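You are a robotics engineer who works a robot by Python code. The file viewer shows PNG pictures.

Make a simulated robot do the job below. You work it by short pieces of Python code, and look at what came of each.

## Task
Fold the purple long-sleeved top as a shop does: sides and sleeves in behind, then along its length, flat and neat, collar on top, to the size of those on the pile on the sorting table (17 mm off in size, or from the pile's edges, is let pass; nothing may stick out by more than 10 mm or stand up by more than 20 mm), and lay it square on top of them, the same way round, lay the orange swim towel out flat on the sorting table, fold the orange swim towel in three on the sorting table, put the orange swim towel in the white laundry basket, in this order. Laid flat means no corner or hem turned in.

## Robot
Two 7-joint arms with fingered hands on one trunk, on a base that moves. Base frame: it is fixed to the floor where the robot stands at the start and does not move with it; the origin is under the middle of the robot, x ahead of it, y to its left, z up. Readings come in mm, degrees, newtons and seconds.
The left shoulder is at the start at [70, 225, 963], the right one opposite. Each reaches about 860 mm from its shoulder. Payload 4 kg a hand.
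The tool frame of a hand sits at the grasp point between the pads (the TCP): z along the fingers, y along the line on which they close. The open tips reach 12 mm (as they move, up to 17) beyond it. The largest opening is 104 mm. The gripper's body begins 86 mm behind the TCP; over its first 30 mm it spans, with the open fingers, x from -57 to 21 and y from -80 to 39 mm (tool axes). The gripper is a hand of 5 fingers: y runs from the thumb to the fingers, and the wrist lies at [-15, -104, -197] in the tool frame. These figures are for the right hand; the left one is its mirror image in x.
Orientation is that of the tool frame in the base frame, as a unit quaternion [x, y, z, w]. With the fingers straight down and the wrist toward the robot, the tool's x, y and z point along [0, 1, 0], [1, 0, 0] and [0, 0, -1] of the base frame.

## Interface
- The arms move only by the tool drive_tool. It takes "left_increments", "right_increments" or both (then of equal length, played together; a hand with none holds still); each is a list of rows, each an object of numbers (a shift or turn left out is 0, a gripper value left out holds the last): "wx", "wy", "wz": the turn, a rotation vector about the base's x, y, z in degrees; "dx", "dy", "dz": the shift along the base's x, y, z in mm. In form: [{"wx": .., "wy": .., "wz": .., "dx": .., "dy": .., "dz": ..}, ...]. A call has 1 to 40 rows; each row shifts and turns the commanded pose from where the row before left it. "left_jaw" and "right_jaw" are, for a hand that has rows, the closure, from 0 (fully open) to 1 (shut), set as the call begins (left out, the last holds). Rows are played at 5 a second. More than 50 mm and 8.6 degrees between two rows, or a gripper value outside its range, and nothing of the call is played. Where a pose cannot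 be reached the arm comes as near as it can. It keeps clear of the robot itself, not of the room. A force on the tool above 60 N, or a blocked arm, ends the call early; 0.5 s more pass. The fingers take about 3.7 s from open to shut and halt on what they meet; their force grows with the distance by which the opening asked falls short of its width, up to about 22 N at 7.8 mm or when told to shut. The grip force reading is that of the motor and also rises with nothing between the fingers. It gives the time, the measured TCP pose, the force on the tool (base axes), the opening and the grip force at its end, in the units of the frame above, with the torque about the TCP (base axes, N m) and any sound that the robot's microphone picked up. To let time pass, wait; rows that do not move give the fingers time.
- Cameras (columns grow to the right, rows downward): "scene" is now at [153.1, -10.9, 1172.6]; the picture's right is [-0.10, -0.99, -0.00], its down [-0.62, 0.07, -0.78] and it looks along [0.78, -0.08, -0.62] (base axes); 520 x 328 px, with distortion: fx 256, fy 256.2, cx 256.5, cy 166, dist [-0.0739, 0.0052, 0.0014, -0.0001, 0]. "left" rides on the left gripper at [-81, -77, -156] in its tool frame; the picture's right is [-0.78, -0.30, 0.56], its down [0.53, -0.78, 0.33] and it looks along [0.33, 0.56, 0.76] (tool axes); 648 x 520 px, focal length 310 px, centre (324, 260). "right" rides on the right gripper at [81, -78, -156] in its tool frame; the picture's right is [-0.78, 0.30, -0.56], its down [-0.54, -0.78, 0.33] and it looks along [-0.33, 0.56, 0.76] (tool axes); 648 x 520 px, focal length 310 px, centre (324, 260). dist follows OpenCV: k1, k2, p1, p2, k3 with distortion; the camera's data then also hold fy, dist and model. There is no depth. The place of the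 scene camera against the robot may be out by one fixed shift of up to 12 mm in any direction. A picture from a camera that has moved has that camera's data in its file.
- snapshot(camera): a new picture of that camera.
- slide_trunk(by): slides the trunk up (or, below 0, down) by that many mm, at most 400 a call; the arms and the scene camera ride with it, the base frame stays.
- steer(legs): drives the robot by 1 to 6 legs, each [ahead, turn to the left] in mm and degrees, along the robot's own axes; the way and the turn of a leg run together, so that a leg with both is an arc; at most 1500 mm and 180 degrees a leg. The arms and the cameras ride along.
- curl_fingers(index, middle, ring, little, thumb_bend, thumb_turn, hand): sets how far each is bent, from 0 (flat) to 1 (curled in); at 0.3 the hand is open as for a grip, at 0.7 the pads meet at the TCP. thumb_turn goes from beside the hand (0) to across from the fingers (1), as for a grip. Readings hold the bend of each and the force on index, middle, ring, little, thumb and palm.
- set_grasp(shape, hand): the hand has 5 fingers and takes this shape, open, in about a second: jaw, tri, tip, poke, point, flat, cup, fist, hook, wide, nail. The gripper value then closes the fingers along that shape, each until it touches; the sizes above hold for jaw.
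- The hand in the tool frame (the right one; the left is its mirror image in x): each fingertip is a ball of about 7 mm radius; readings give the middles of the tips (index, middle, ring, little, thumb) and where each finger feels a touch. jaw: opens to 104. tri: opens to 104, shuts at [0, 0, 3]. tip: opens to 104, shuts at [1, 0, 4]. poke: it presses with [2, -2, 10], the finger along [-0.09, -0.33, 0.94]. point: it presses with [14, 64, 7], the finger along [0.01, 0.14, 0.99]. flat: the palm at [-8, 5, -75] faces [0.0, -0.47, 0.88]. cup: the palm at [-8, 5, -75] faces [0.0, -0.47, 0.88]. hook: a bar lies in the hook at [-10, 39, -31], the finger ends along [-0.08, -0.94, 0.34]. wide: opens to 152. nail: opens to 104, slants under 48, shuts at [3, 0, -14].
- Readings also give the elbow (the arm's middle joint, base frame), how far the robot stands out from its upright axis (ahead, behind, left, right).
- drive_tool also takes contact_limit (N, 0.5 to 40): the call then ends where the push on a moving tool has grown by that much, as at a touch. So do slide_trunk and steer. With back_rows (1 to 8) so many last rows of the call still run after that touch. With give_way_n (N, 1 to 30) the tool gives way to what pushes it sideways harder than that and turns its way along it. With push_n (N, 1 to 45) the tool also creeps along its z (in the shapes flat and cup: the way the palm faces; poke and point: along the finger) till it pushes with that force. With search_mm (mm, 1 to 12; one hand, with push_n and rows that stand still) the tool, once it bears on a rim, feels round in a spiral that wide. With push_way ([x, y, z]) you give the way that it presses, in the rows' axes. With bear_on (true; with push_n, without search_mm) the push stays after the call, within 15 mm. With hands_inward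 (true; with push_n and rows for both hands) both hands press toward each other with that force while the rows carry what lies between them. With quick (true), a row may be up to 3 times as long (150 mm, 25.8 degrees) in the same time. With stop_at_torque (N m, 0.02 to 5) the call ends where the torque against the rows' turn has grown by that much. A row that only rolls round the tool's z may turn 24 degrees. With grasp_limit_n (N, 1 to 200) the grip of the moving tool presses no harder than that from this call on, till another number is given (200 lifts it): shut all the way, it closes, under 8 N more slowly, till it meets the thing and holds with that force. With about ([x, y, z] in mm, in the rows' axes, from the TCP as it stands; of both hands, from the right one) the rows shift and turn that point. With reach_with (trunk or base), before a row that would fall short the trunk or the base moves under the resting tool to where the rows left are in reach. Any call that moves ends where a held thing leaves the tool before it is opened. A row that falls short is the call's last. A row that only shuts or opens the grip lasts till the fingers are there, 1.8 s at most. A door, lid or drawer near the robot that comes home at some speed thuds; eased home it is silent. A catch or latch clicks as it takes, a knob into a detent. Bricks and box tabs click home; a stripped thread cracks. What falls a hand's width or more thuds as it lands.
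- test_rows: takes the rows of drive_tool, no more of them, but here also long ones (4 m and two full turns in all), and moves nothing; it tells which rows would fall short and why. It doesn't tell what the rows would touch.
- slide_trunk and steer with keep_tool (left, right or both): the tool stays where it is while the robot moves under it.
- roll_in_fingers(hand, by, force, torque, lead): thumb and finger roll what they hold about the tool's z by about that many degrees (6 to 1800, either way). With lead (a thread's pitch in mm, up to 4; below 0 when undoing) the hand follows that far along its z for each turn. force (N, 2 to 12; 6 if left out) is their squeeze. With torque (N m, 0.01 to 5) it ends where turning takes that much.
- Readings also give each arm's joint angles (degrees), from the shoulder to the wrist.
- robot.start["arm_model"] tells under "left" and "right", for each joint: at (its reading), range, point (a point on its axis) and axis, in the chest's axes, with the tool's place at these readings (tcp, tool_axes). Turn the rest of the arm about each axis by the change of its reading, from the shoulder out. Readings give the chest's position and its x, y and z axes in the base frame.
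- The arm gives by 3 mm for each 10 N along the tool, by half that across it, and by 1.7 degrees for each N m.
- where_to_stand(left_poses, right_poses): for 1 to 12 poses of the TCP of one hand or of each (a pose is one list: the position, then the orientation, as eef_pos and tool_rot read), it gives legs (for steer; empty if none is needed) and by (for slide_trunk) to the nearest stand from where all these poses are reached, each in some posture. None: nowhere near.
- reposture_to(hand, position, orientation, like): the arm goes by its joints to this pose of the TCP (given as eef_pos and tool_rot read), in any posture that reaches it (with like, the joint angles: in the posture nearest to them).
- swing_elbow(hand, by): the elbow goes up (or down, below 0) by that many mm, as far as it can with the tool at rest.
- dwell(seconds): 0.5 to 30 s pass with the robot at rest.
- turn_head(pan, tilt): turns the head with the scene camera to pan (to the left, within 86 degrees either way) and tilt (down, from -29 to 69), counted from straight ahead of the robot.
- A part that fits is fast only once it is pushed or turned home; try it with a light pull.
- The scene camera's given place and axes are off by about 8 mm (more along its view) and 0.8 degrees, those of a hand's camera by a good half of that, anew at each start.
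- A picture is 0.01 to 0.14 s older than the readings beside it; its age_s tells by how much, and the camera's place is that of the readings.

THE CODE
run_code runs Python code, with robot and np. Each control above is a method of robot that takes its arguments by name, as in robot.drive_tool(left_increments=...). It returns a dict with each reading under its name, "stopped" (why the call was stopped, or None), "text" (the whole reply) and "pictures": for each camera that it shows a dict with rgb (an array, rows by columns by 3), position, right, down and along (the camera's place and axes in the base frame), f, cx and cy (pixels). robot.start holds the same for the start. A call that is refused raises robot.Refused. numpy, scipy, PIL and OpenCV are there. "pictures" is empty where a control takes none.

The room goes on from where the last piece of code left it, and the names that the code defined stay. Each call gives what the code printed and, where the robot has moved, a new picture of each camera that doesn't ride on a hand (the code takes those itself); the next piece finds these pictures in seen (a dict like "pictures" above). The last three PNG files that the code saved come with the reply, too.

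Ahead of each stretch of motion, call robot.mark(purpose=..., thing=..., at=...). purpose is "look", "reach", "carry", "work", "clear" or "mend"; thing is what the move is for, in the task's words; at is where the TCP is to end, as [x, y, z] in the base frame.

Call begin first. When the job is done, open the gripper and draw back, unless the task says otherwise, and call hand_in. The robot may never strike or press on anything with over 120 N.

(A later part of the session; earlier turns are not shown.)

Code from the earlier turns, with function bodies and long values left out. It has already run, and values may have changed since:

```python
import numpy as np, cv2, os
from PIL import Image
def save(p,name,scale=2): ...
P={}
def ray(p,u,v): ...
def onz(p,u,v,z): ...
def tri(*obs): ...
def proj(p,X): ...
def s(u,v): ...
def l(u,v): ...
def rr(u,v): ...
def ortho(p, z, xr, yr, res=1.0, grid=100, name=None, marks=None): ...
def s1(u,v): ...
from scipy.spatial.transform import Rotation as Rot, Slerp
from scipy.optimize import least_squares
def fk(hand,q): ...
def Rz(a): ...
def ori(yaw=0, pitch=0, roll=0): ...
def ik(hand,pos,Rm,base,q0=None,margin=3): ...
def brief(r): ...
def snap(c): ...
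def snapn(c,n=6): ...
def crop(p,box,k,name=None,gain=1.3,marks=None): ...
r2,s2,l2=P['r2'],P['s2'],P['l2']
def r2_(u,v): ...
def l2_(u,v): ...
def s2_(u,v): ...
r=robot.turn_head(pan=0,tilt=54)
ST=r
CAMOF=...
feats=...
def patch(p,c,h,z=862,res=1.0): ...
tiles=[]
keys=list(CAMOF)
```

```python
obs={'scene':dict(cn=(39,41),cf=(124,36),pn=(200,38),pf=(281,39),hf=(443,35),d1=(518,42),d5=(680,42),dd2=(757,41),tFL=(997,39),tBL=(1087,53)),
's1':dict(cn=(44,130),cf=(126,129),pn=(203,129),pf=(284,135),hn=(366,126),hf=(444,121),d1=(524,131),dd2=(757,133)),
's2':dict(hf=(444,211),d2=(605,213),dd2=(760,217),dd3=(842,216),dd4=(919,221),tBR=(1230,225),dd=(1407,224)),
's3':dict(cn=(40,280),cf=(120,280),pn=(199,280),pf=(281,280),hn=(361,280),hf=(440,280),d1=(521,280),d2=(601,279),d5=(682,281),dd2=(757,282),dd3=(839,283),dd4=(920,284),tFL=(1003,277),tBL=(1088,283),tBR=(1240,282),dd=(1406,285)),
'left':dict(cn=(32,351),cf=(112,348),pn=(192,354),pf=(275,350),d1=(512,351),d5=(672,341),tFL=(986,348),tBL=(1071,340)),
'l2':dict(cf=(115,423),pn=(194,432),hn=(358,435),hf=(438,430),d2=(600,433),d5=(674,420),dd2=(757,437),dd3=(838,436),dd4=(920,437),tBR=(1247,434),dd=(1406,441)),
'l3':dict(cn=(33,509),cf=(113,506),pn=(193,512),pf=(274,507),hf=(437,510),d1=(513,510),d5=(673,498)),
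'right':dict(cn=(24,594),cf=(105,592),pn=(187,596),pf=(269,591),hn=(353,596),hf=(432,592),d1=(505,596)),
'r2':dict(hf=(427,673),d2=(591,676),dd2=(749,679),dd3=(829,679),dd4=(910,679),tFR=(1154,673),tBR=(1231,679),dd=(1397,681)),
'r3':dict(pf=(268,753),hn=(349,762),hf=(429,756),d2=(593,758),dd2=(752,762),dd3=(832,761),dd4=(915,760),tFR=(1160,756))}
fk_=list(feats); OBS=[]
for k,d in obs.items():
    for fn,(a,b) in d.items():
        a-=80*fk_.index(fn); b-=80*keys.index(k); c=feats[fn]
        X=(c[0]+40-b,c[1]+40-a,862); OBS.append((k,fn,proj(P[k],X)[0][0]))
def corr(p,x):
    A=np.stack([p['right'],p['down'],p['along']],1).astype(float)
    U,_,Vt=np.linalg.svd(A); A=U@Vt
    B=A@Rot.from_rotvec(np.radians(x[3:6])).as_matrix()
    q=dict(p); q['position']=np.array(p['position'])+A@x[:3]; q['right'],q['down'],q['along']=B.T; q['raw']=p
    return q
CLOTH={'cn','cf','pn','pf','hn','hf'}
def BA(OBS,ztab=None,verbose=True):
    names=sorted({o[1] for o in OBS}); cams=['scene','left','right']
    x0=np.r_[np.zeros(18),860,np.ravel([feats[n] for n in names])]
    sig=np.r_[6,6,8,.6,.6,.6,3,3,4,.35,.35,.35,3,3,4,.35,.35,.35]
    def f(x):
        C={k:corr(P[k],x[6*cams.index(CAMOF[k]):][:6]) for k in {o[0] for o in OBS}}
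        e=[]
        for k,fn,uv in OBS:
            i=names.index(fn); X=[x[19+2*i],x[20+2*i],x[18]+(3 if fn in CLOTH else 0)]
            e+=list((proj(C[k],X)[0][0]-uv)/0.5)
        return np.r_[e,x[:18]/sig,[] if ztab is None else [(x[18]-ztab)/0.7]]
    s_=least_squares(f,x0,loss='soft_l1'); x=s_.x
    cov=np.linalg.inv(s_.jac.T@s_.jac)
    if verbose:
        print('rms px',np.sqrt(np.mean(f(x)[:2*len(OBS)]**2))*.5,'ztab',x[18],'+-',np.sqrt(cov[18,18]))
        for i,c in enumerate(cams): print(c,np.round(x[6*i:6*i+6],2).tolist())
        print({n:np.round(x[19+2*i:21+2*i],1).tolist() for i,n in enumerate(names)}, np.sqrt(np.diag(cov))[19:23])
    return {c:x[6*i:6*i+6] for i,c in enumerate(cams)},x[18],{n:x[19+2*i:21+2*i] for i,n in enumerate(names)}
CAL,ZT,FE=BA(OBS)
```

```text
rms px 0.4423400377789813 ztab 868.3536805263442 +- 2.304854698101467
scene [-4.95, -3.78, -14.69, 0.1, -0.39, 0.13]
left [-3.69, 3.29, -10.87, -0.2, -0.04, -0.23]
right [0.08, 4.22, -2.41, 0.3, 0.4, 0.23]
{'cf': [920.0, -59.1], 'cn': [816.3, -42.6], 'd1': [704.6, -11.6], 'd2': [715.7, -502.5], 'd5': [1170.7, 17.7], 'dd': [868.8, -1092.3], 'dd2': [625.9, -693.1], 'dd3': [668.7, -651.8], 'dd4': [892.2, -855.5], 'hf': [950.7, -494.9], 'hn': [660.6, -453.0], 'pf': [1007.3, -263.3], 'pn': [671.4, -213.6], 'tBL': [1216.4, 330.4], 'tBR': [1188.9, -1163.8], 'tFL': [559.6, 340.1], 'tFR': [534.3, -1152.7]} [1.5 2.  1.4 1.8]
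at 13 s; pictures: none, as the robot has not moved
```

```python
def cam(c,n=4): return corr(snapn(c,n),CAL[c])
def pose(h,st=None):
    st=st or ST; return np.array(st[h+'_eef_pos'],float),Rot.from_quat(st[h+'_tool_rot']).as_matrix()
def resample(wps,n,ease=True,smooth=True):
    # wps: list of (pos,R); returns n+1 poses along the polyline
    Pp=np.array([w[0] for w in wps],float); Rs=Rot.from_matrix([w[1] for w in wps])
    seg=np.maximum(np.linalg.norm(np.diff(Pp,axis=0),axis=1),5.5*np.degrees((Rs[1:]*Rs[:-1].inv()).magnitude()))+1e-6
    s_=np.r_[0,np.cumsum(seg)]; t=np.linspace(0,1,n+1)
    if ease: t=0.5*t+0.5*(3*t**2-2*t**3)
    t=np.clip(t*s_[-1],0,s_[-1])
    if smooth and len(wps)>2:
        from scipy.interpolate import PchipInterpolator
        Q=PchipInterpolator(s_,Pp)(t)
    else: Q=np.stack([np.interp(t,s_,Pp[:,i]) for i in range(3)],1)
    return Q,Slerp(s_,Rs)(t),s_[-1]
def torows(Q,Rs):
    out=[]
    for i in range(1,len(Q)):
        d=Q[i]-Q[i-1]; w=np.degrees((Rs[i]*Rs[i-1].inv()).as_rotvec())
        out.append(dict(dx=float(d[0]),dy=float(d[1]),dz=float(d[2]),wx=float(w[0]),wy=float(w[1]),wz=float(w[2])))
    return out
def plan(left=None,right=None,step=36,n=None,ease=True):
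    W={h:[pose(h)]+[(np.array(p,float),R) for p,R in w] for h,w in (('left',left),('right',right)) if w is not None}
    if n is None: n=max(2,int(np.ceil(max(resample(w,2)[2] for w in W.values())/step)))
    return {h+'_increments':torows(*resample(w,n,ease)[:2]) for h,w in W.items()}
def run(rows,quiet=False,**kw):
    global ST
    n=len(next(iter(rows.values())))
    for i in range(0,n,40):
        ST=robot.drive_tool(**{k:v[i:i+40] for k,v in rows.items()},**kw)
        if ST['stopped']: break
    if not quiet: brief(ST)
    return ST
def test(rows):
    t=robot.test_rows(**{k:v[:40] for k,v in rows.items()}); print(t['text']); return t
O=np.array([868.1,-50.9]); AX=-8.4
def T(u,v,z=0):
    c,s_=np.cos(np.radians(AX)),np.sin(np.radians(AX))
    return np.array([O[0]+u*s_+v*c,O[1]-u*c+v*s_,z])
def UV(x):
    c,s_=np.cos(np.radians(AX)),np.sin(np.radians(AX)); d=np.array(x)[...,:2]-O
    return np.stack([d@[s_,-c],d@[c,s_]],-1)
rows=plan(left=[(T(95,-201,915),ori(AX))],right=[(T(398,-135,915),ori(AX))])
t=test(rows)
robot.mark(purpose='reach',thing='the purple long-sleeved top',at=T(398,-135,915).tolist())
r=run(rows,left_jaw=0.62,right_jaw=0.72)
print(r['left_fingertips'],r['right_fingertips'])
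P['r4']=snapn('right'); P['l4']=snapn('left')
save(P['l4'],'a.png',2); save(P['r4'],'b.png',2)
```

```text
every row is in reach
left fingertips at the last pose, as now bent (base frame): [[712.0, -130.0, 912.0], [715.0, -113.0, 911.0], [719.0, -96.0, 915.0], [718.0, -81.0, 934.0], [597.0, -107.0, 913.0]]
right fingertips at the last pose, as now bent (base frame): [[734.0, -427.0, 912.0], [733.0, -444.0, 911.0], [730.0, -461.0, 915.0], [726.0, -475.0, 934.0], [618.0, -416.0, 913.0]]
t 15.9 stop None base [242.8, -172.4, -7.8] chest [247.5, -173.2, 1203.4]
  left [ 654.9 -115.7  915.4] [0.756, 0.654, 0.0, 0.002] F [ 0.9 -1.3  1.2] w 40.0 gf 0.0 ff [0.0, 0.1, 0.0, 0.1, 0.0, 0.0] q [89, 41, -112, 140, 36, -86, 107]
  right [ 676.  -424.2  915.4] [0.757, 0.653, 0.001, 0.002] F [0.4 0.4 1.6] w 28.4 gf 0.0 ff [0.1, 0.0, 0.1, 0.0, 0.0, 0.0] q [101, 53, -123, 132, -142, 66, -84]
[[-6.0, 26.5, 4.2], [10.7, 27.1, 3.8], [27.2, 27.7, 0.7], [42.6, 28.9, -11.7], [0.4, -27.5, 2.8]] [[6.4, 22.8, 4.2], [-10.9, 21.9, 3.4], [-26.8, 22.2, 0.2], [-43.1, 24.2, -12.1], [-0.1, -22.9, 3.2]]
at 16 s; pictures: scene, a.png, b.png
```

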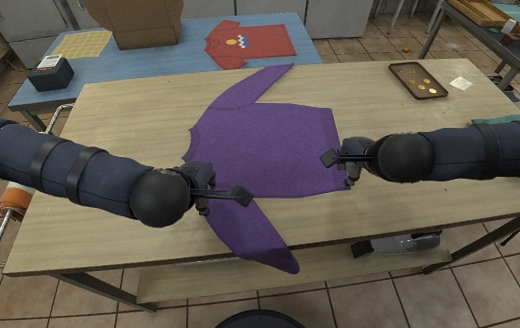

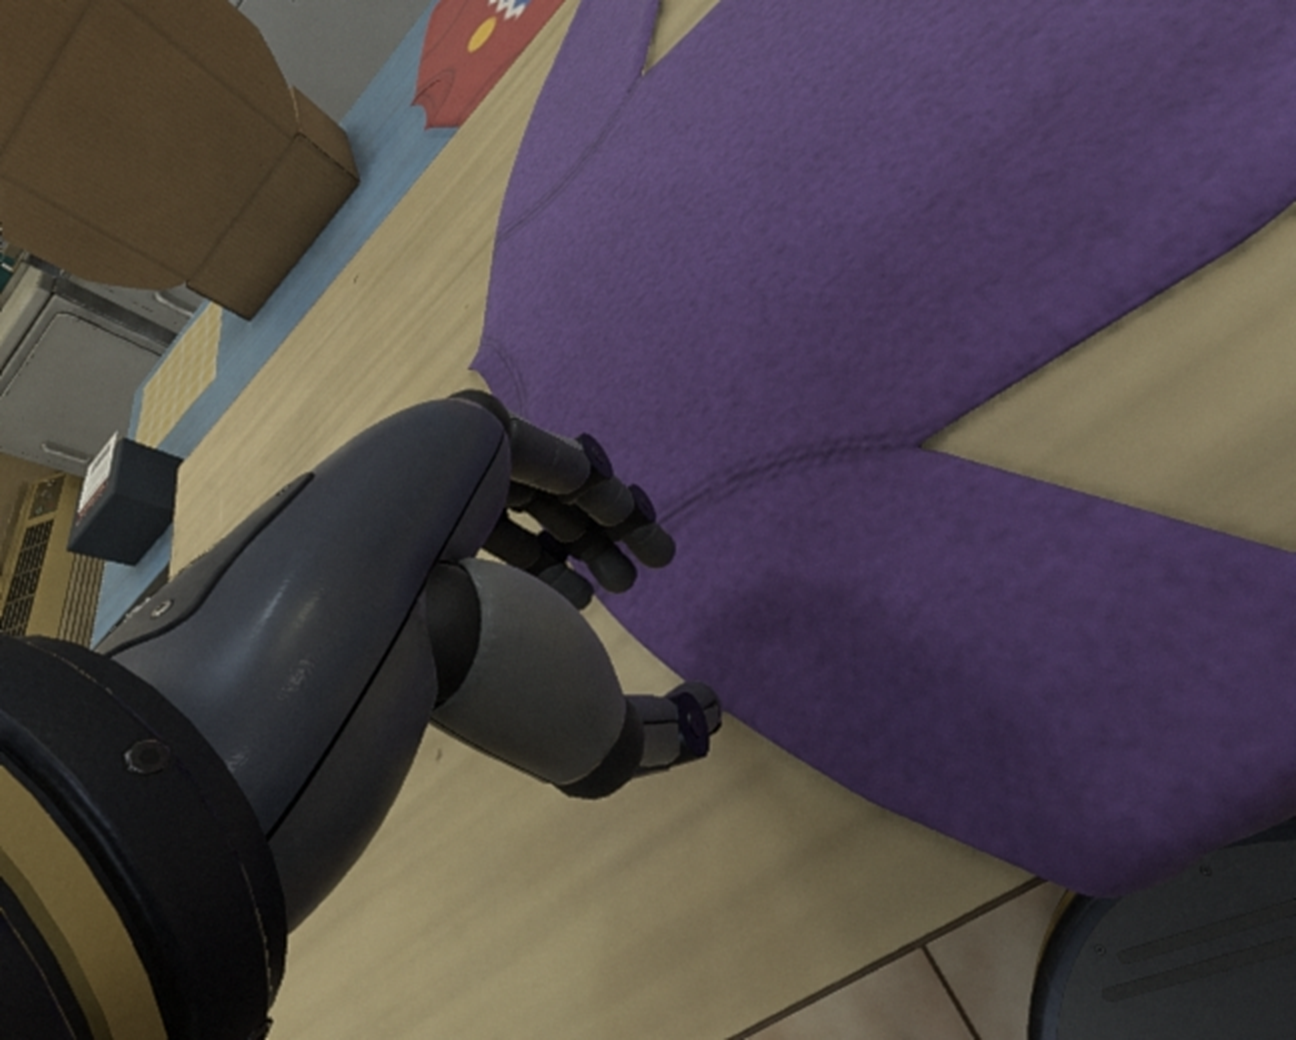

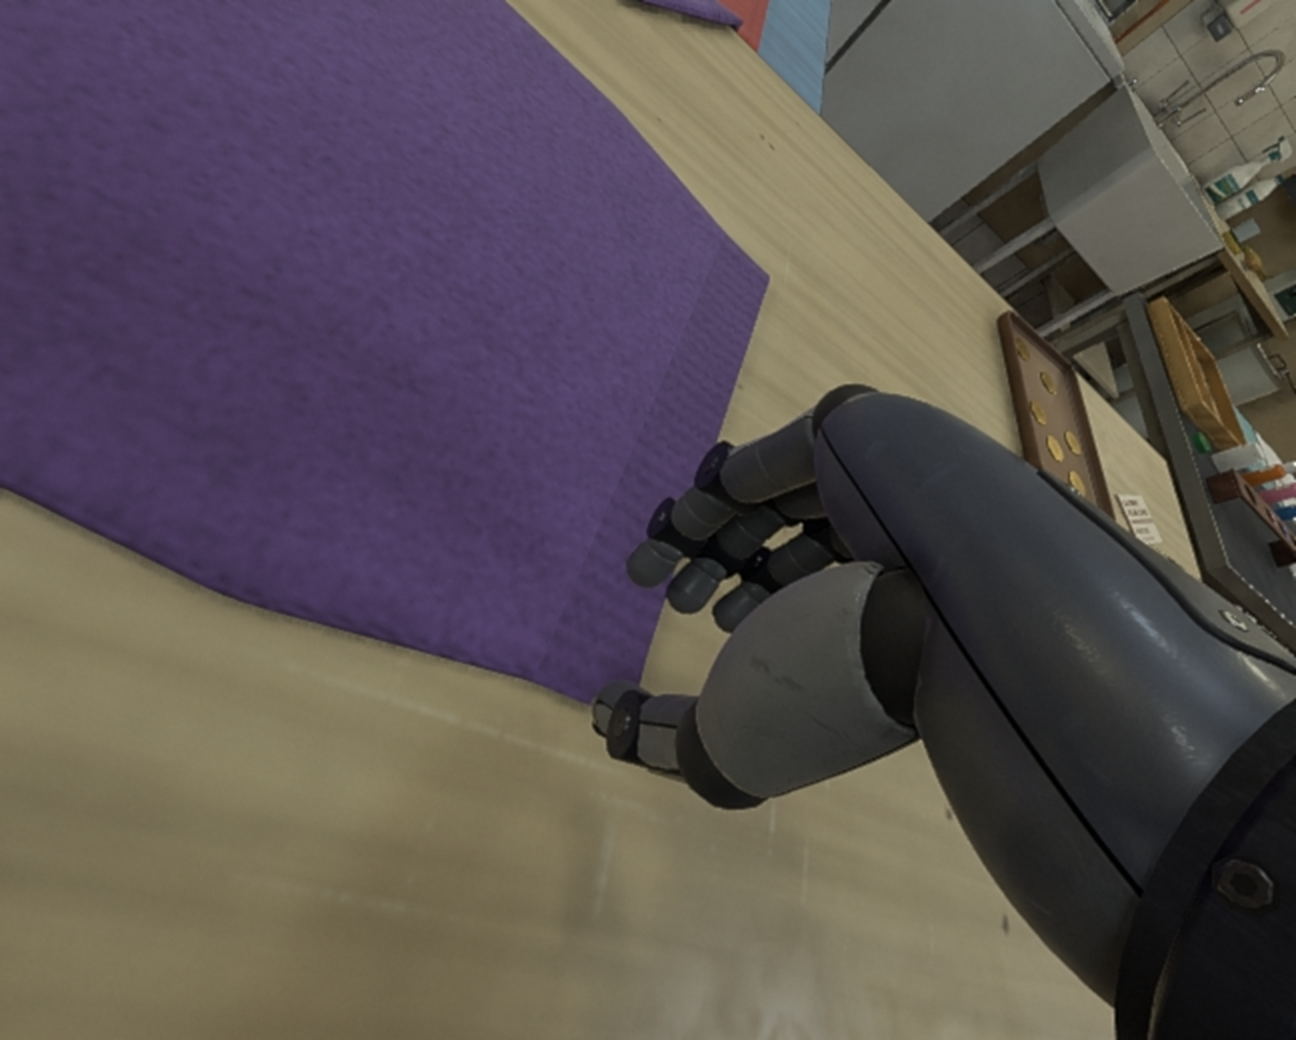

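```python
def tips(h,st=None):
    st=st or ST; p,R=pose(h,st); return p+np.array(st[h+'_fingertips'])@R.T
CAMOF['l4']='left';CAMOF['r4']='right'
crop(P['r4'],(280,250,400,390),7,'a.png',marks=tips('right'))
crop(P['l4'],(260,240,380,380),7,'b.png',marks=tips('left'))
for k,h in [('r4','right'),('l4','left')]:
    print(k,proj(P[k],tips(h))[0].round(1).tolist(),proj(corr(P[k],CAL[h]),tips(h))[0].round(1).tolist())
OBS2=OBS+[('l4','pn',np.array([920,445])/2-.25),('l4','pf',np.array([642,76])/2-.25),('l4','cn',np.array([470,368])/2-.25),('l4','d1',np.array([439,754])/2-.25),('l4','d5',np.array([357,278])/2-.25),
 ('r4','hf',np.array([770,277])/2-.25),('r4','dd2',np.array([1006,922])/2-.25),('r4','dd3',np.array([949,814])/2-.25)]
CAL,ZT,FE=BA(OBS2)
```

```text
r4 [[322.3, 284.2], [342.7, 298.2], [363.4, 308.3], [394.0, 313.6], [308.2, 354.7]] [[320.1, 279.2], [340.4, 293.1], [360.9, 303.1], [391.1, 308.1], [306.4, 348.0]]
l4 [[323.8, 278.8], [304.1, 290.6], [283.2, 300.8], [254.1, 306.2], [341.9, 361.0]] [[329.3, 272.1], [310.4, 283.3], [290.3, 293.0], [262.8, 298.0], [346.8, 348.6]]
rms px 5.478943635326079 ztab 868.3480941930382 +- 2.3510968007012716
scene [-5.34, -4.4, -14.8, 0.05, -0.35, 0.15]
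left [-4.9, 1.09, -10.24, -0.32, 0.09, -0.15]
right [0.75, 3.5, -2.66, 0.24, 0.38, 0.22]
{'cf': [920.4, -59.4], 'cn': [817.5, -42.8], 'd1': [704.6, -11.1], 'd2': [715.7, -502.7], 'd5': [1170.2, 16.9], 'dd': [868.3, -1092.3], 'dd2': [625.9, -693.6], 'dd3': [668.3, -652.1], 'dd4': [892.0, -855.7], 'hf': [950.7, -495.1], 'hn': [660.6, -453.3], 'pf': [1007.0, -263.3], 'pn': [671.4, -213.9], 'tBL': [1215.6, 329.1], 'tBR': [1187.7, -1163.6], 'tFL': [560.5, 340.4], 'tFR': [533.9, -1153.5]} [1.4 1.9 1.2 1.8]
at 16 s; pictures: a.png, b.png
```

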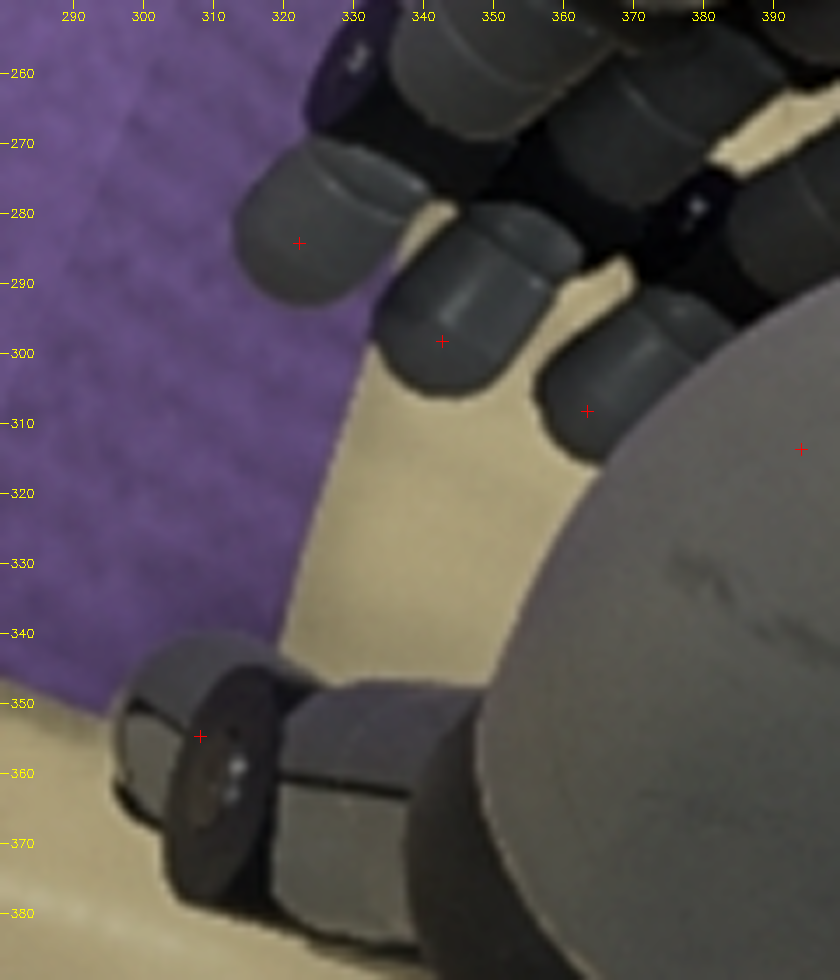

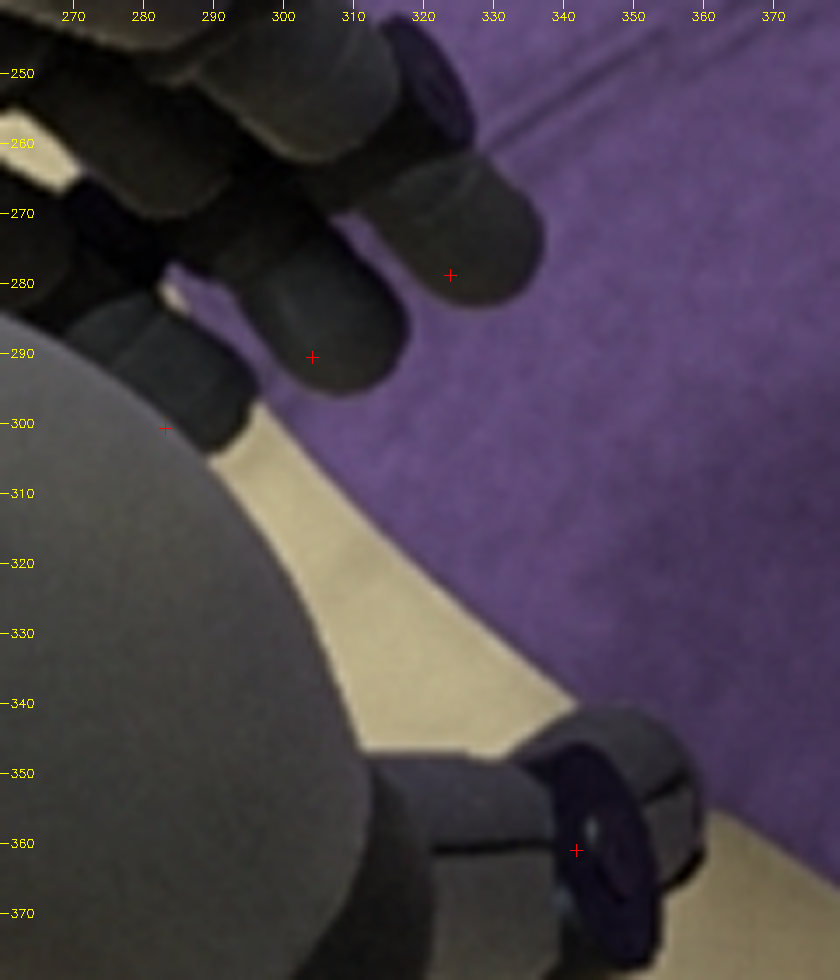

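```python
FIX=[]
for k,h,uvs in [('r4','right',{0:(323,283.5),1:(343,297),2:(365,307),4:(308.5,352.5)}),('l4','left',{0:(327,273.5),1:(307.8,286),2:(286.5,295),4:(347.5,353.5)})]:
    for i,uv in uvs.items(): FIX.append((k,tips(h)[i],np.array(uv)))
def BA(OBS,ztab=None,verbose=True):
    names=sorted({o[1] for o in OBS}); cams=['scene','left','right']
    x0=np.r_[np.zeros(18),860,np.ravel([feats[n] for n in names])]
    sig=np.r_[6,6,8,.6,.6,.6,3,3,4,.35,.35,.35,3,3,4,.35,.35,.35]
    def f(x):
        C={k:corr(P[k],x[6*cams.index(CAMOF[k]):][:6]) for k in {o[0] for o in OBS+FIX}}
        e=[]
        for k,fn,uv in OBS:
            i=names.index(fn); X=[x[19+2*i],x[20+2*i],x[18]+(3 if fn in CLOTH else 0)]
            e+=list((proj(C[k],X)[0][0]-uv)/0.6)
        for k,X,uv in FIX: e+=list((proj(C[k],X)[0][0]-uv)/0.7)
        return np.r_[e,x[:18]/sig,[] if ztab is None else [(x[18]-ztab)/0.5]]
    s_=least_squares(f,x0,loss='soft_l1'); x=s_.x
    cov=np.linalg.inv(s_.jac.T@s_.jac)
    if verbose:
        E=f(x)[:2*len(OBS+FIX)].reshape(-1,2)*.6
        print('rms px',np.sqrt(np.mean(E**2)),'ztab',x[18],'+-',np.sqrt(cov[18,18]))
        print('bad',[(o[0],o[1],e.round(1).tolist()) for o,e in zip(OBS+FIX,E) if np.linalg.norm(e)>1.5])
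        for i,c in enumerate(cams): print(c,np.round(x[6*i:6*i+6],2).tolist())
        print({n:np.round(x[19+2*i:21+2*i],1).tolist() for i,n in enumerate(names)}, np.sqrt(np.diag(cov))[19:23])
    return {c:x[6*i:6*i+6] for i,c in enumerate(cams)},x[18],{n:x[19+2*i:21+2*i] for i,n in enumerate(names)}
OBS2=[(k,'cf' if (k,f_)==('l4','cn') else f_,uv) for k,f_,uv in OBS2]
CAL,ZT,FE=BA(OBS2)
for h,k in [('right','r4'),('left','l4')]:
    ortho(corr(P[k],CAL[h]),ZT+3,(560,860),(-520,-220) if h=='right' else (-300,0),0.4,grid=50,name=h+'.png',marks=tips(h))
```

```text
rms px 3.2517035342245975 ztab 864.030128400238 +- 1.0133028665343566
bad [('left', 'd1', [-0.3, 2.0]), ('l2', 'cf', [1.8, 1.0]), ('l4', 'pn', [-2.2, -0.1]), ('l4', 'd1', [35.4, -30.3]), ('l4', array([ 627.8, -111.4,  912.5]), [-1.7, -0.5])]
scene [-5.28, -2.81, -12.01, -0.02, -0.43, 0.07]
left [-2.6, 1.33, -6.45, -0.39, -0.0, -0.13]
right [-1.45, 1.82, 1.14, 0.12, 0.34, 0.16]
{'cf': [920.9, -58.7], 'cn': [817.9, -42.1], 'd1': [705.5, -10.2], 'd2': [717.0, -502.6], 'd5': [1171.6, 17.9], 'dd': [869.9, -1091.5], 'dd2': [627.8, -693.6], 'dd3': [670.3, -651.9], 'dd4': [893.4, -855.3], 'hf': [952.4, -494.6], 'hn': [662.0, -452.9], 'pf': [1008.1, -262.5], 'pn': [672.8, -213.5], 'tBL': [1216.0, 330.8], 'tBR': [1188.9, -1162.3], 'tFL': [560.8, 342.1], 'tFR': [535.2, -1153.6]} [1.2 1.  1.  0.9]
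at 16 s; pictures: right.png, left.png
```

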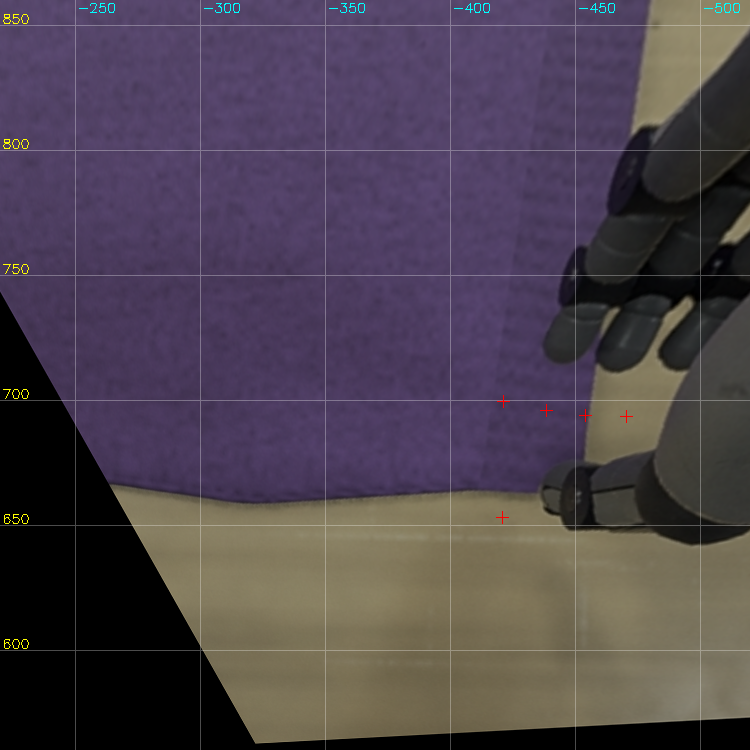

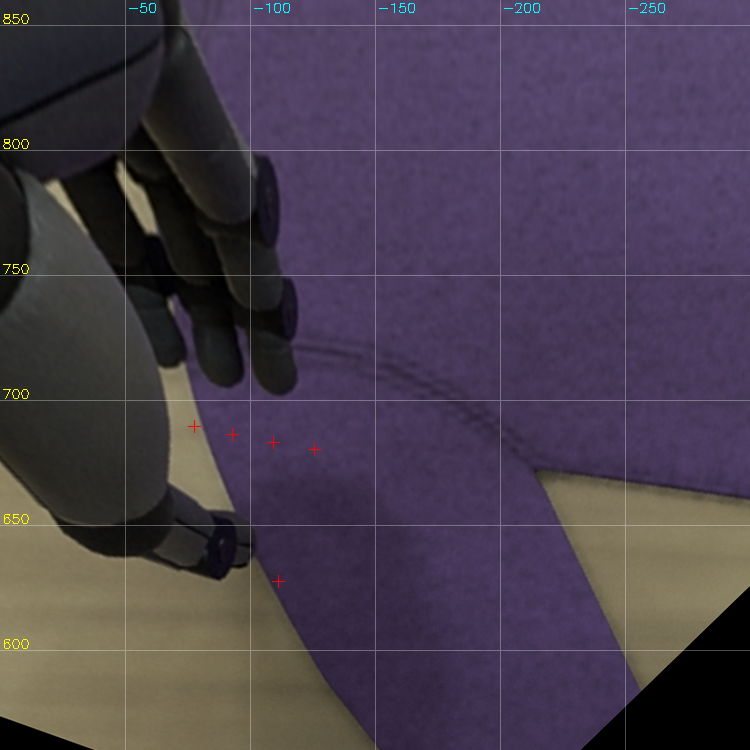

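```python
OBS2=[o for o in OBS2 if (o[0],o[1])!=('l4','d1')]
def still(n,hands=('left','right')): return {h+'_increments':[dict(dx=0.0)]*n for h in hands}
robot.mark(purpose='reach',thing='the purple long-sleeved top',at=T(398,-135,877).tolist())
r=run(plan(left=[(T(103,-201,886),ori(AX))],right=[(T(398,-135,886),ori(AX))],n=3))
r=run(still(5),push_n=7)
print(r['text'])
save(cam('left'),'a.png',2); save(cam('right'),'b.png',2)
```

```text
t 16.8 stop None base [242.8, -172.4, -7.8] chest [247.8, -173.5, 1203.4]
  left [ 654.4 -123.3  885.3] [0.756, 0.654, 0.001, 0.001] F [ 1.  -1.7  1.2] w 40.0 gf 0.1 ff [0.0, 0.0, 0.0, 0.0, 0.0, 0.1] q [84, 38, -114, 137, 30, -85, 108]
  right [ 676.6 -425.6  885.1] [0.757, 0.653, 0.0, 0.001] F [0.2 1.2 0.3] w 28.4 gf 0.0 ff [0.0, 0.0, 0.0, 0.0, 0.0, 0.0] q [96, 52, -124, 130, -147, 65, -82]
t 18.3 stop None base [242.8, -172.4, -7.8] chest [247.8, -173.3, 1203.3]
  left [ 655.  -123.1  879.5] [0.756, 0.654, 0.001, 0.001] F [ 0.  -0.6  1.1] w 40.0 gf 0.1 ff [0.1, 0.0, 0.1, 0.1, 0.0, 0.0] q [83, 38, -114, 136, 29, -85, 108]
  right [ 676.5 -425.4  875.3] [0.756, 0.654, -0.003, -0.002] F [2.2 0.5 1.5] w 28.4 gf 0.1 ff [0.0, 0.1, 0.0, 0.0, 0.0, 0.0] q [95, 52, -124, 128, -148, 64, -82]
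time: 18.3
left_eef_pos: [655.0, -123.1, 879.5]
left_tool_rot: [0.756, 0.654, 0.001, 0.001]
left_ft_force: [0.0, -0.6, 1.1]
left_mean force: [0.65, -1.19, 1.35]
left_moment: [0.26, 0.27, 0.26]
left_grip_width: 40.0
left_finger_force: 0.1
left_shape: jaw
left_bend: [0.55, 0.55, 0.55, 0.55, 0.54, 1.0]
left_finger forces: [0.1, 0.0, 0.1, 0.1, 0.0, 0.0]
left_fingertips: [[-6.0, 26.5, 4.2], [10.7, 27.1, 3.8], [27.2, 27.7, 0.7], [42.6, 28.9, -11.7], [0.4, -27.5, 2.8]]
left_joint angles: [83.4, 38.5, -113.9, 136.4, 29.2, -85.0, 108.3]
left_elbow: [638.0, 193.0, 1165.0]
right_eef_pos: [676.5, -425.4, 875.3]
right_tool_rot: [0.756, 0.654, -0.003, -0.002]
right_ft_force: [2.2, 0.5, 1.5]
right_mean force: [1.06, 0.64, 1.32]
right_moment: [0.05, 0.43, 0.02]
right_grip_width: 28.4
right_finger_force: 0.1
right_shape: jaw
right_bend: [0.59, 0.58, 0.58, 0.59, 0.6, 1.0]
right_finger forces: [0.0, 0.1, 0.0, 0.0, 0.0, 0.0]
right_fingertips: [[6.4, 22.8, 4.2], [-10.9, 21.9, 3.4], [-26.8, 22.2, 0.2], [-43.1, 24.2, -12.1], [-0.1, -22.9, 3.2]]
right_joint angles: [95.0, 51.9, -124.2, 128.5, -148.2, 64.2, -81.8]
right_elbow: [467.0, -683.0, 1211.0]
left joints allow a turn about the tool's z of: [70.0, -70.0]
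right joints allow a turn about the tool's z of: [300.0, -50.0]
trunk travel left (down, up): [-698.0, 242.0]
robot x, y, heading: [242.8, -172.4, -7.8]
stands out: [520.0, 270.0, 490.0, 550.0]
chest position: [247.8, -173.3, 1203.3]
chest axes: [[0.9906, -0.1368, -0.0002], [0.1368, 0.9906, 0.0], [0.0002, -0.0001, 1.0]]
head pan, tilt: [-0.1, 54.0]
at 18 s; pictures: scene, a.png, b.png
```

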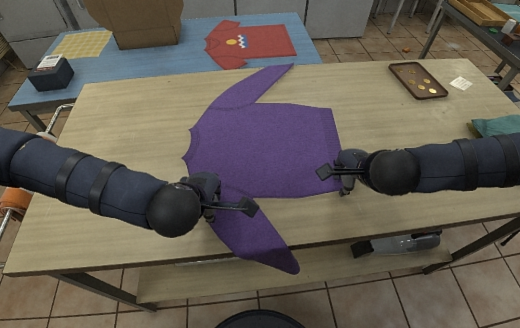

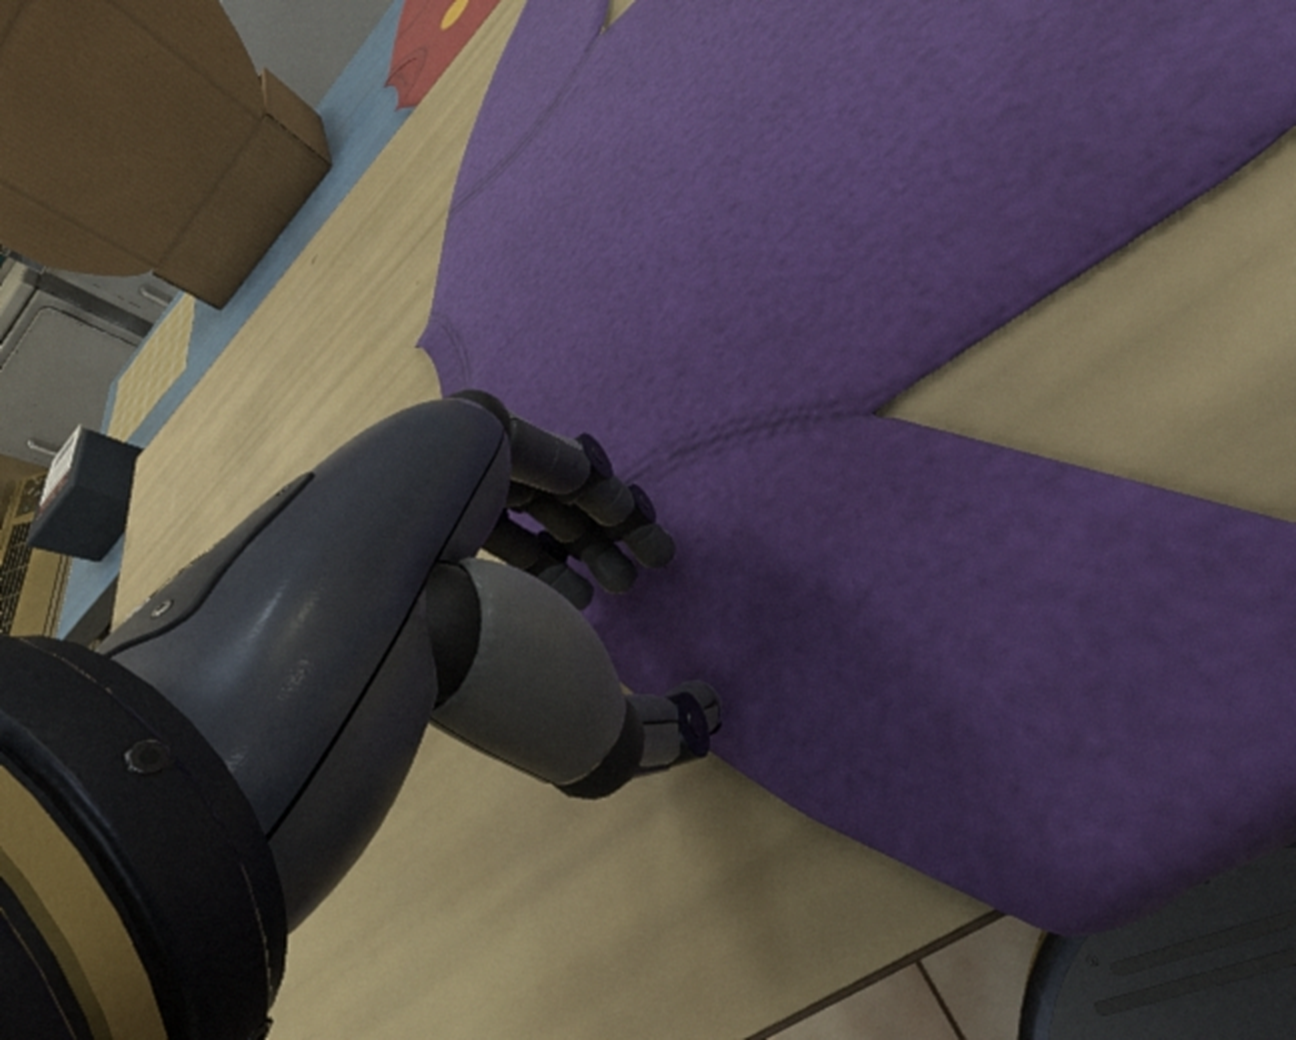

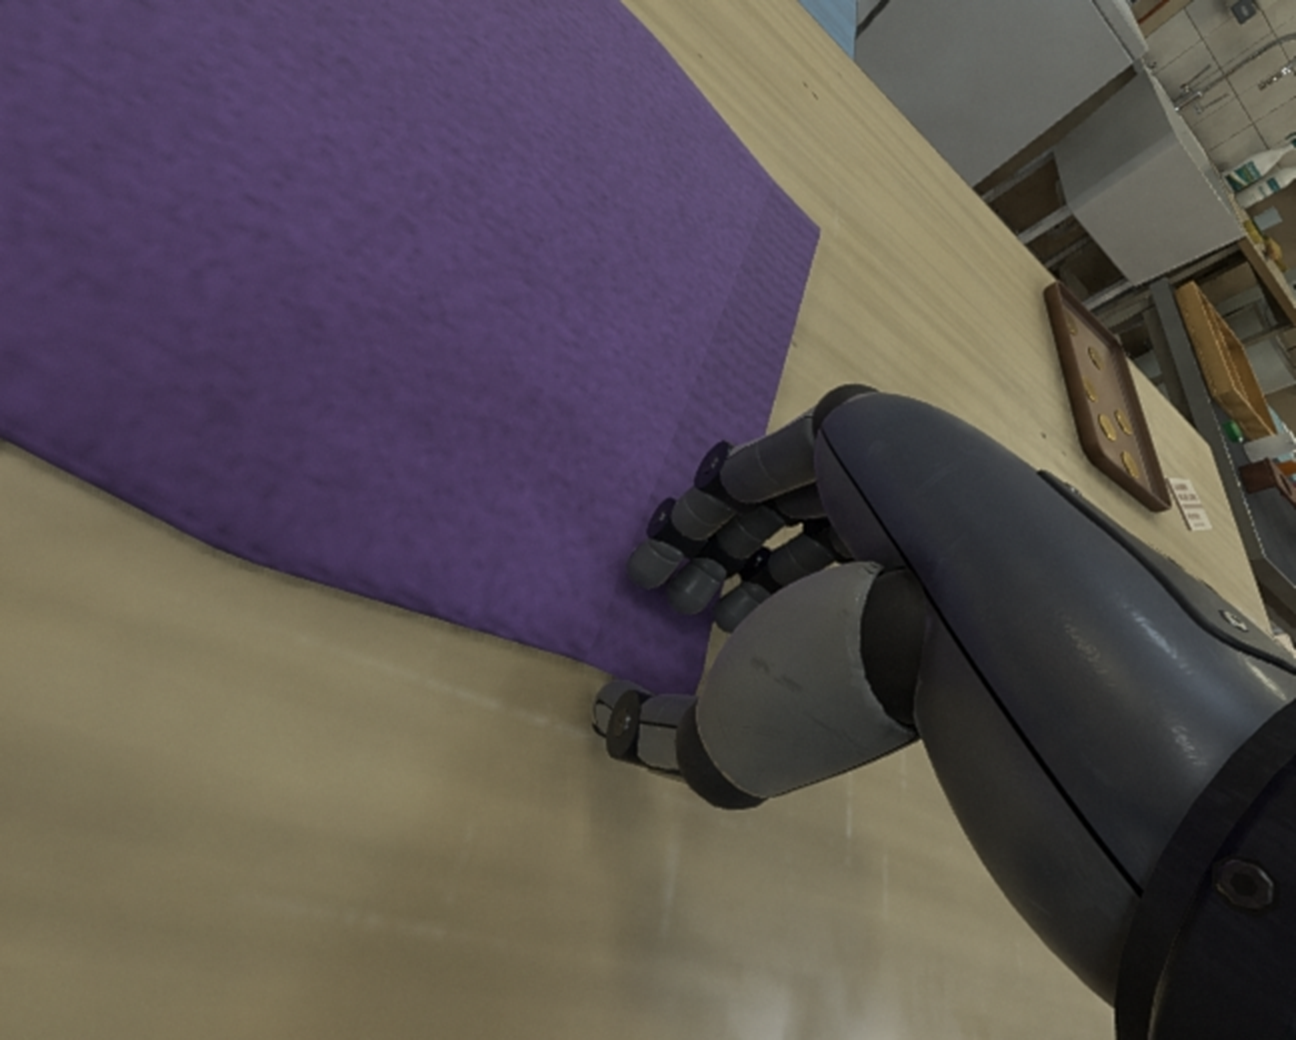

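```python
rows={'left_increments':[dict(dz=-3.0),dict(dz=-2.0)]+[dict(dz=0.0)]*6,'right_increments':[dict(dz=-1.0)]+[dict(dz=0.0)]*7}
r=run(rows,push_n=7)
print(r['left_fingertips'],r['right_fingertips'])
```

```text
t 20.4 stop None base [242.8, -172.4, -7.8] chest [246.6, -173.2, 1203.4]
  left [ 654.8 -123.2  873.2] [0.756, 0.654, -0.001, 0.001] F [ 2.  -1.1  8.5] w 38.2 gf 0.0 ff [0.0, 0.0, 0.0, 0.1, 0.1, 0.0] q [82, 38, -114, 136, 28, -84, 108]
  right [ 676.7 -425.3  873.3] [0.757, 0.653, 0.0, 0.002] F [ 1.6 -0.9  7.4] w 27.6 gf 0.1 ff [0.0, 0.0, 0.0, 0.0, 0.0, 0.1] q [94, 52, -124, 128, -149, 64, -81]
[[-6.0, 26.5, 4.2], [10.8, 26.4, 4.0], [27.2, 27.7, 0.7], [42.6, 28.9, -11.7], [-0.1, -28.5, 2.3]] [[6.8, 21.1, 3.6], [-10.9, 21.9, 3.4], [-26.8, 22.2, 0.2], [-43.1, 24.2, -12.1], [-0.1, -22.9, 3.2]]
at 20 s; pictures: scene
```

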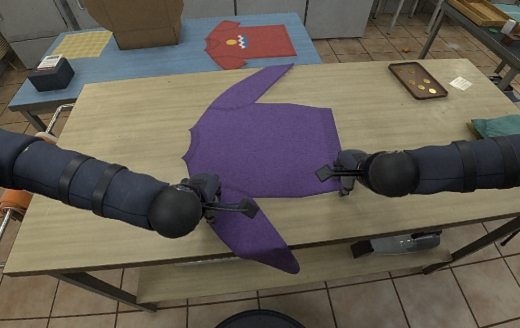

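```python
def closerows(h,shift,n=10,rate=2.8):
    d=pose(h)[1][:,1].copy(); d[2]=0; d/=np.linalg.norm(d)
    out=[];left=abs(shift)
    for i in range(n):
        s_=min(rate,left); left-=s_; s_*=np.sign(shift); out.append(dict(dx=float(d[0]*s_),dy=float(d[1]*s_)))
    return out
robot.mark(purpose='work',thing='the purple long-sleeved top',at=T(398,-123,873).tolist())
r=run({'left_increments':closerows('left',17),'right_increments':closerows('right',12)},push_n=7,left_jaw=1,right_jaw=1)
print(r['left_fingertips'],r['right_fingertips'])
save(cam('left'),'a.png',2); save(cam('right'),'b.png',2)
```

```text
t 22.7 stop None base [242.8, -172.4, -7.8] chest [246.5, -173.2, 1203.4]
  left [ 670.8 -126.4  873.3] [0.758, 0.653, -0.002, 0.0] F [ 0.1 -1.9  5.2] w 0.0 gf 21.8 ff [0.0, 0.1, 0.1, 0.1, 0.0, 0.0] q [83, 39, -113, 133, 30, -82, 106]
  right [ 688.5 -427.1  872.8] [0.756, 0.654, -0.001, 0.0] F [1.9 0.6 6.5] w 0.0 gf 21.8 ff [0.0, 0.1, 0.1, 0.0, 0.0, 0.1] q [95, 51, -124, 126, -148, 63, -83]
[[-6.9, 2.8, 4.4], [11.0, 2.4, 3.9], [27.1, -0.2, 0.5], [43.2, 2.4, -11.4], [1.7, -8.5, 4.4]] [[6.9, 1.7, 4.0], [-9.8, 0.4, 3.9], [-28.1, -0.3, 0.1], [-43.6, 1.6, -12.2], [-1.4, -1.1, 3.9]]
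at 23 s; pictures: scene, a.png, b.png
```

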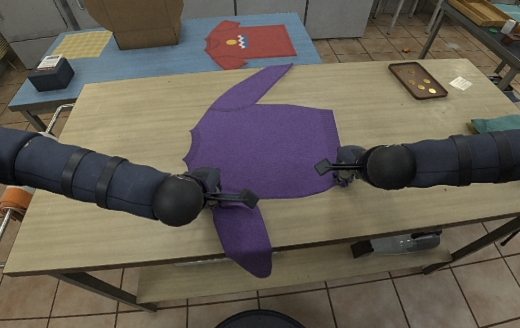

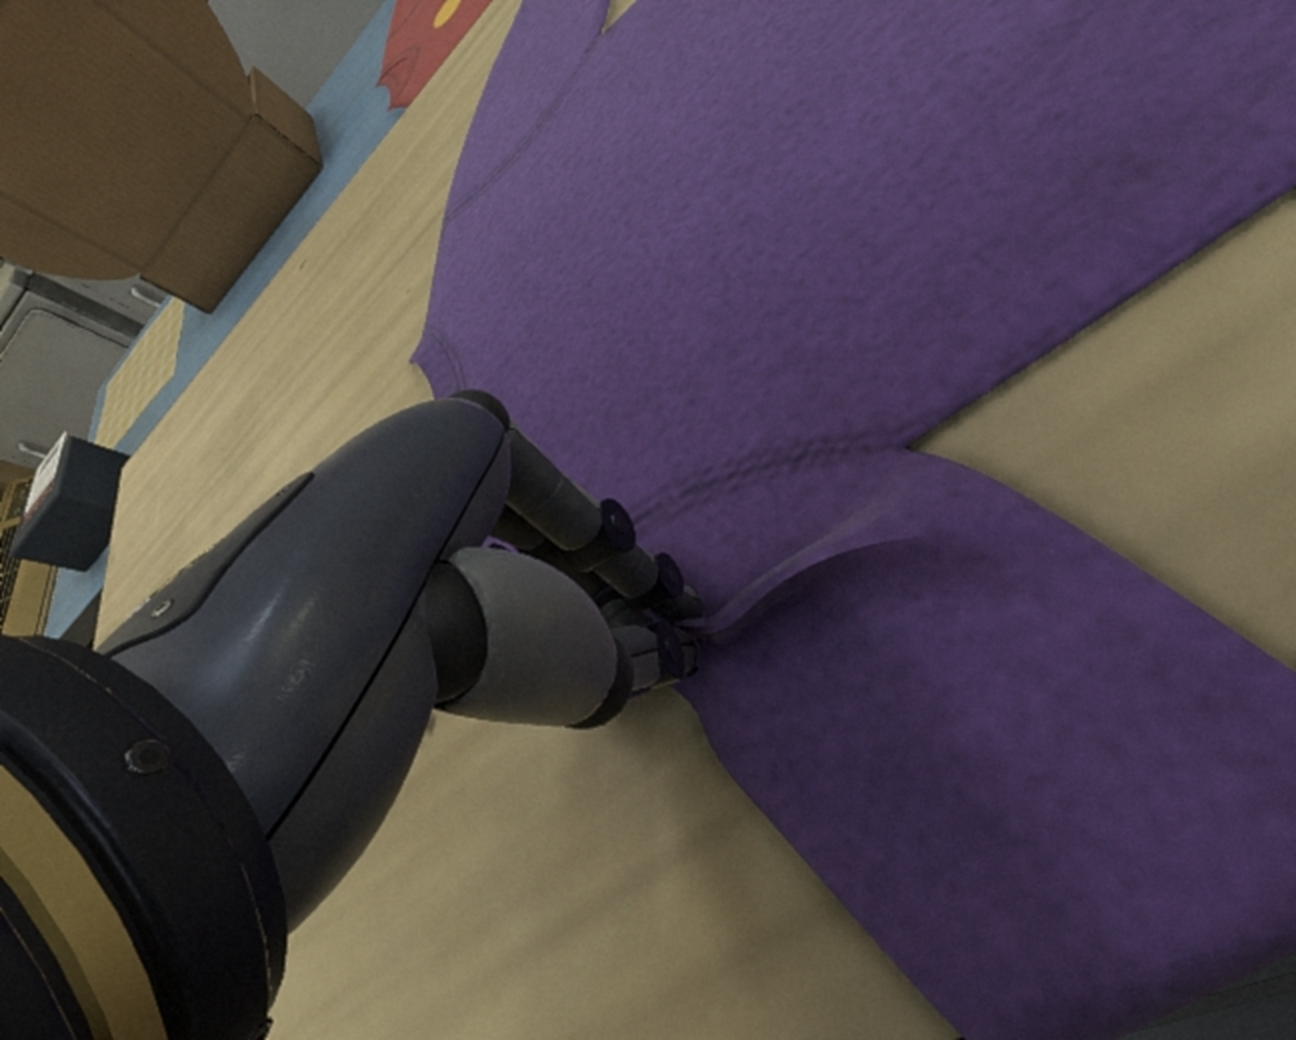

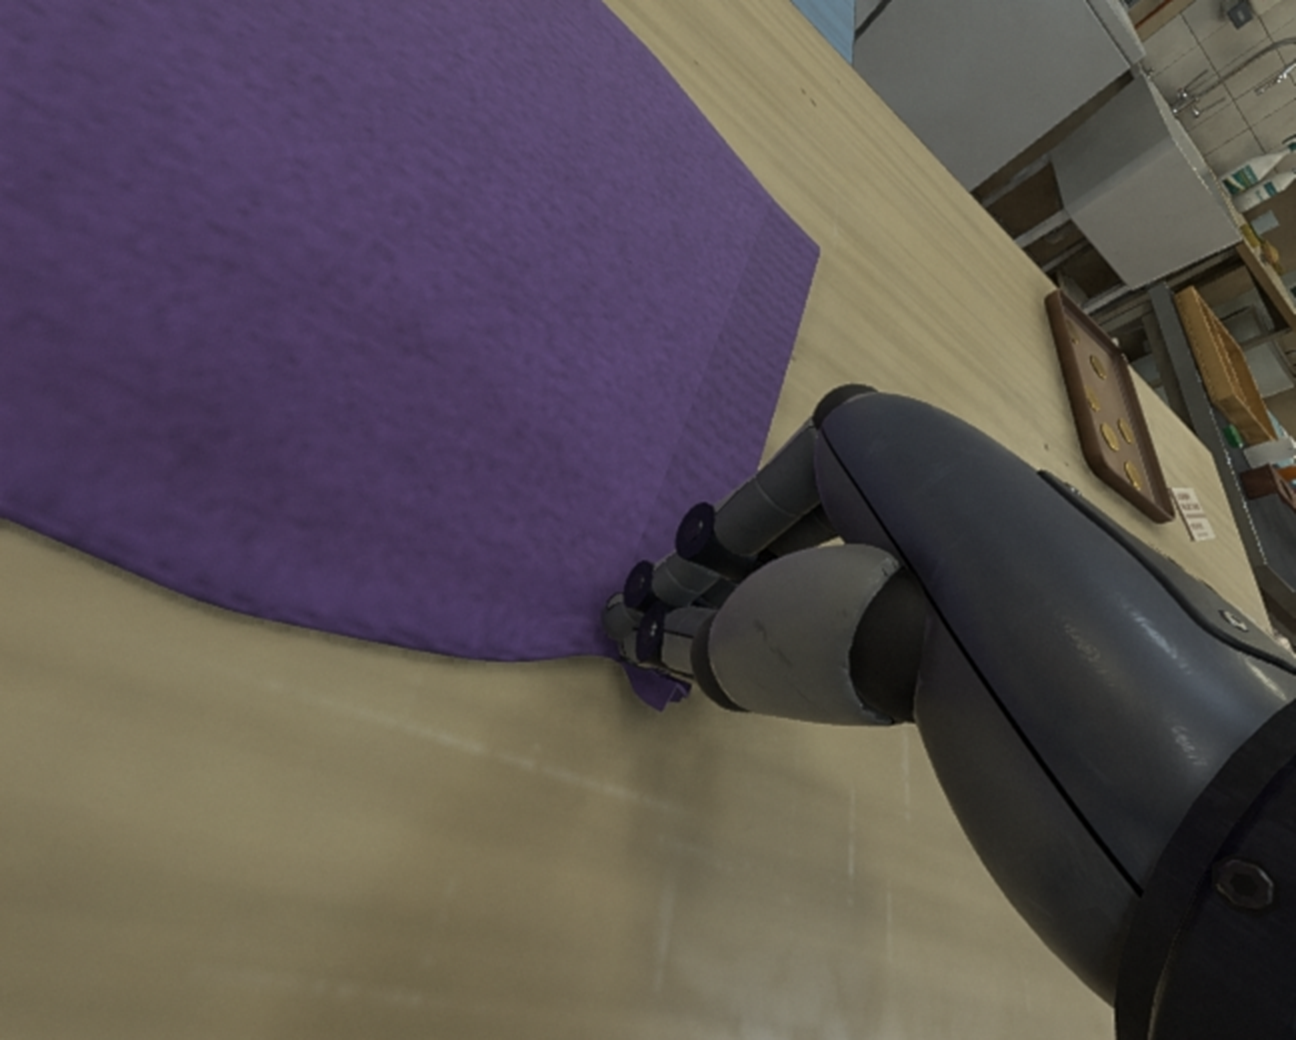

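```python
CAL,ZT,FE=BA(OBS2,ztab=861,verbose=True)
O=(FE['cn']+FE['cf'])/2; d=(FE['hn']+FE['hf'])/2-O; AX=np.degrees(np.arctan2(d[0],-d[1])); print(O,AX,np.linalg.norm(d))
print(UV(pose('left')[0]),UV(pose('right')[0]))
def pinchview(name='a.png',hands=('left','right')):
    ims=[]
    for h in hands:
        p=cam(h); ims.append(crop(p,(270,255,400,385) if h=='left' else (255,255,385,385),6,gain=1.7))
    Image.fromarray(np.hstack(ims)).save(name)
pinchview('a.png')
robot.mark(purpose='work',thing='the purple long-sleeved top',at=T(398,-110,900).tolist())
pl,Rl=pose('left'); pr,Rr=pose('right')
ev=T(0,1)-T(0,0); eu=T(1,0)-T(0,0); ez=np.array([0,0,1.])
r=run(plan(left=[(pl+ev*18+ez*40,Rl)],right=[(pr+ev*8+ez*22,Rr)],n=5))
pinchview('b.png'); save(cam('right'),'c.png',2)
```

```text
rms px 0.5580946847489078 ztab 861.9067831690702 +- 0.8090834185630937
bad [('l2', 'cf', [1.7, 1.0]), ('r4', array([ 699.5, -421.2,  911.3]), [-0.1, -1.5]), ('l4', array([ 627.8, -111.4,  912.5]), [-1.7, -0.2])]
scene [-5.09, -2.22, -10.71, -0.04, -0.42, 0.07]
left [-2.74, 1.85, -4.98, -0.31, 0.06, -0.14]
right [-1.38, 2.26, 3.15, 0.12, 0.31, 0.19]
{'cf': [922.2, -59.0], 'cn': [819.2, -42.5], 'd1': [707.4, -11.2], 'd2': [717.6, -503.3], 'd5': [1173.4, 17.6], 'dd': [870.3, -1093.4], 'dd2': [628.2, -694.5], 'dd3': [670.8, -652.9], 'dd4': [894.0, -856.6], 'hf': [953.3, -495.5], 'hn': [662.6, -453.5], 'pf': [1009.6, -263.2], 'pn': [673.6, -213.8], 'tBL': [1217.6, 330.9], 'tBR': [1189.6, -1164.0], 'tFL': [562.0, 342.7], 'tFR': [535.5, -1154.4]} [1.2 1.  1.  0.8]
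[870.7 -50.7] -8.428730029309772 428.40682179420145
[ 104.2 -186.7] [ 399.  -125.1]
t 24.1 stop None base [242.8, -172.4, -7.8] chest [247.7, -173.4, 1203.3]
  left [ 689.3 -128.7  910.2] [0.756, 0.654, -0.002, -0.002] F [ 1.3 -1.   0.8] w 0.0 gf 21.9 ff [0.0, 0.1, 0.1, 0.0, 0.0, 0.0] q [87, 40, -109, 133, 38, -82, 102]
  right [ 696.3 -428.8  892.3] [0.757, 0.653, -0.002, -0.001] F [0.6 0.5 0.8] w 0.0 gf 8.0 ff [0.1, 0.1, 0.0, 0.0, 0.1, 0.1] q [98, 52, -122, 126, -143, 63, -86]
at 24 s; pictures: scene, a.png, b.png, c.png
```

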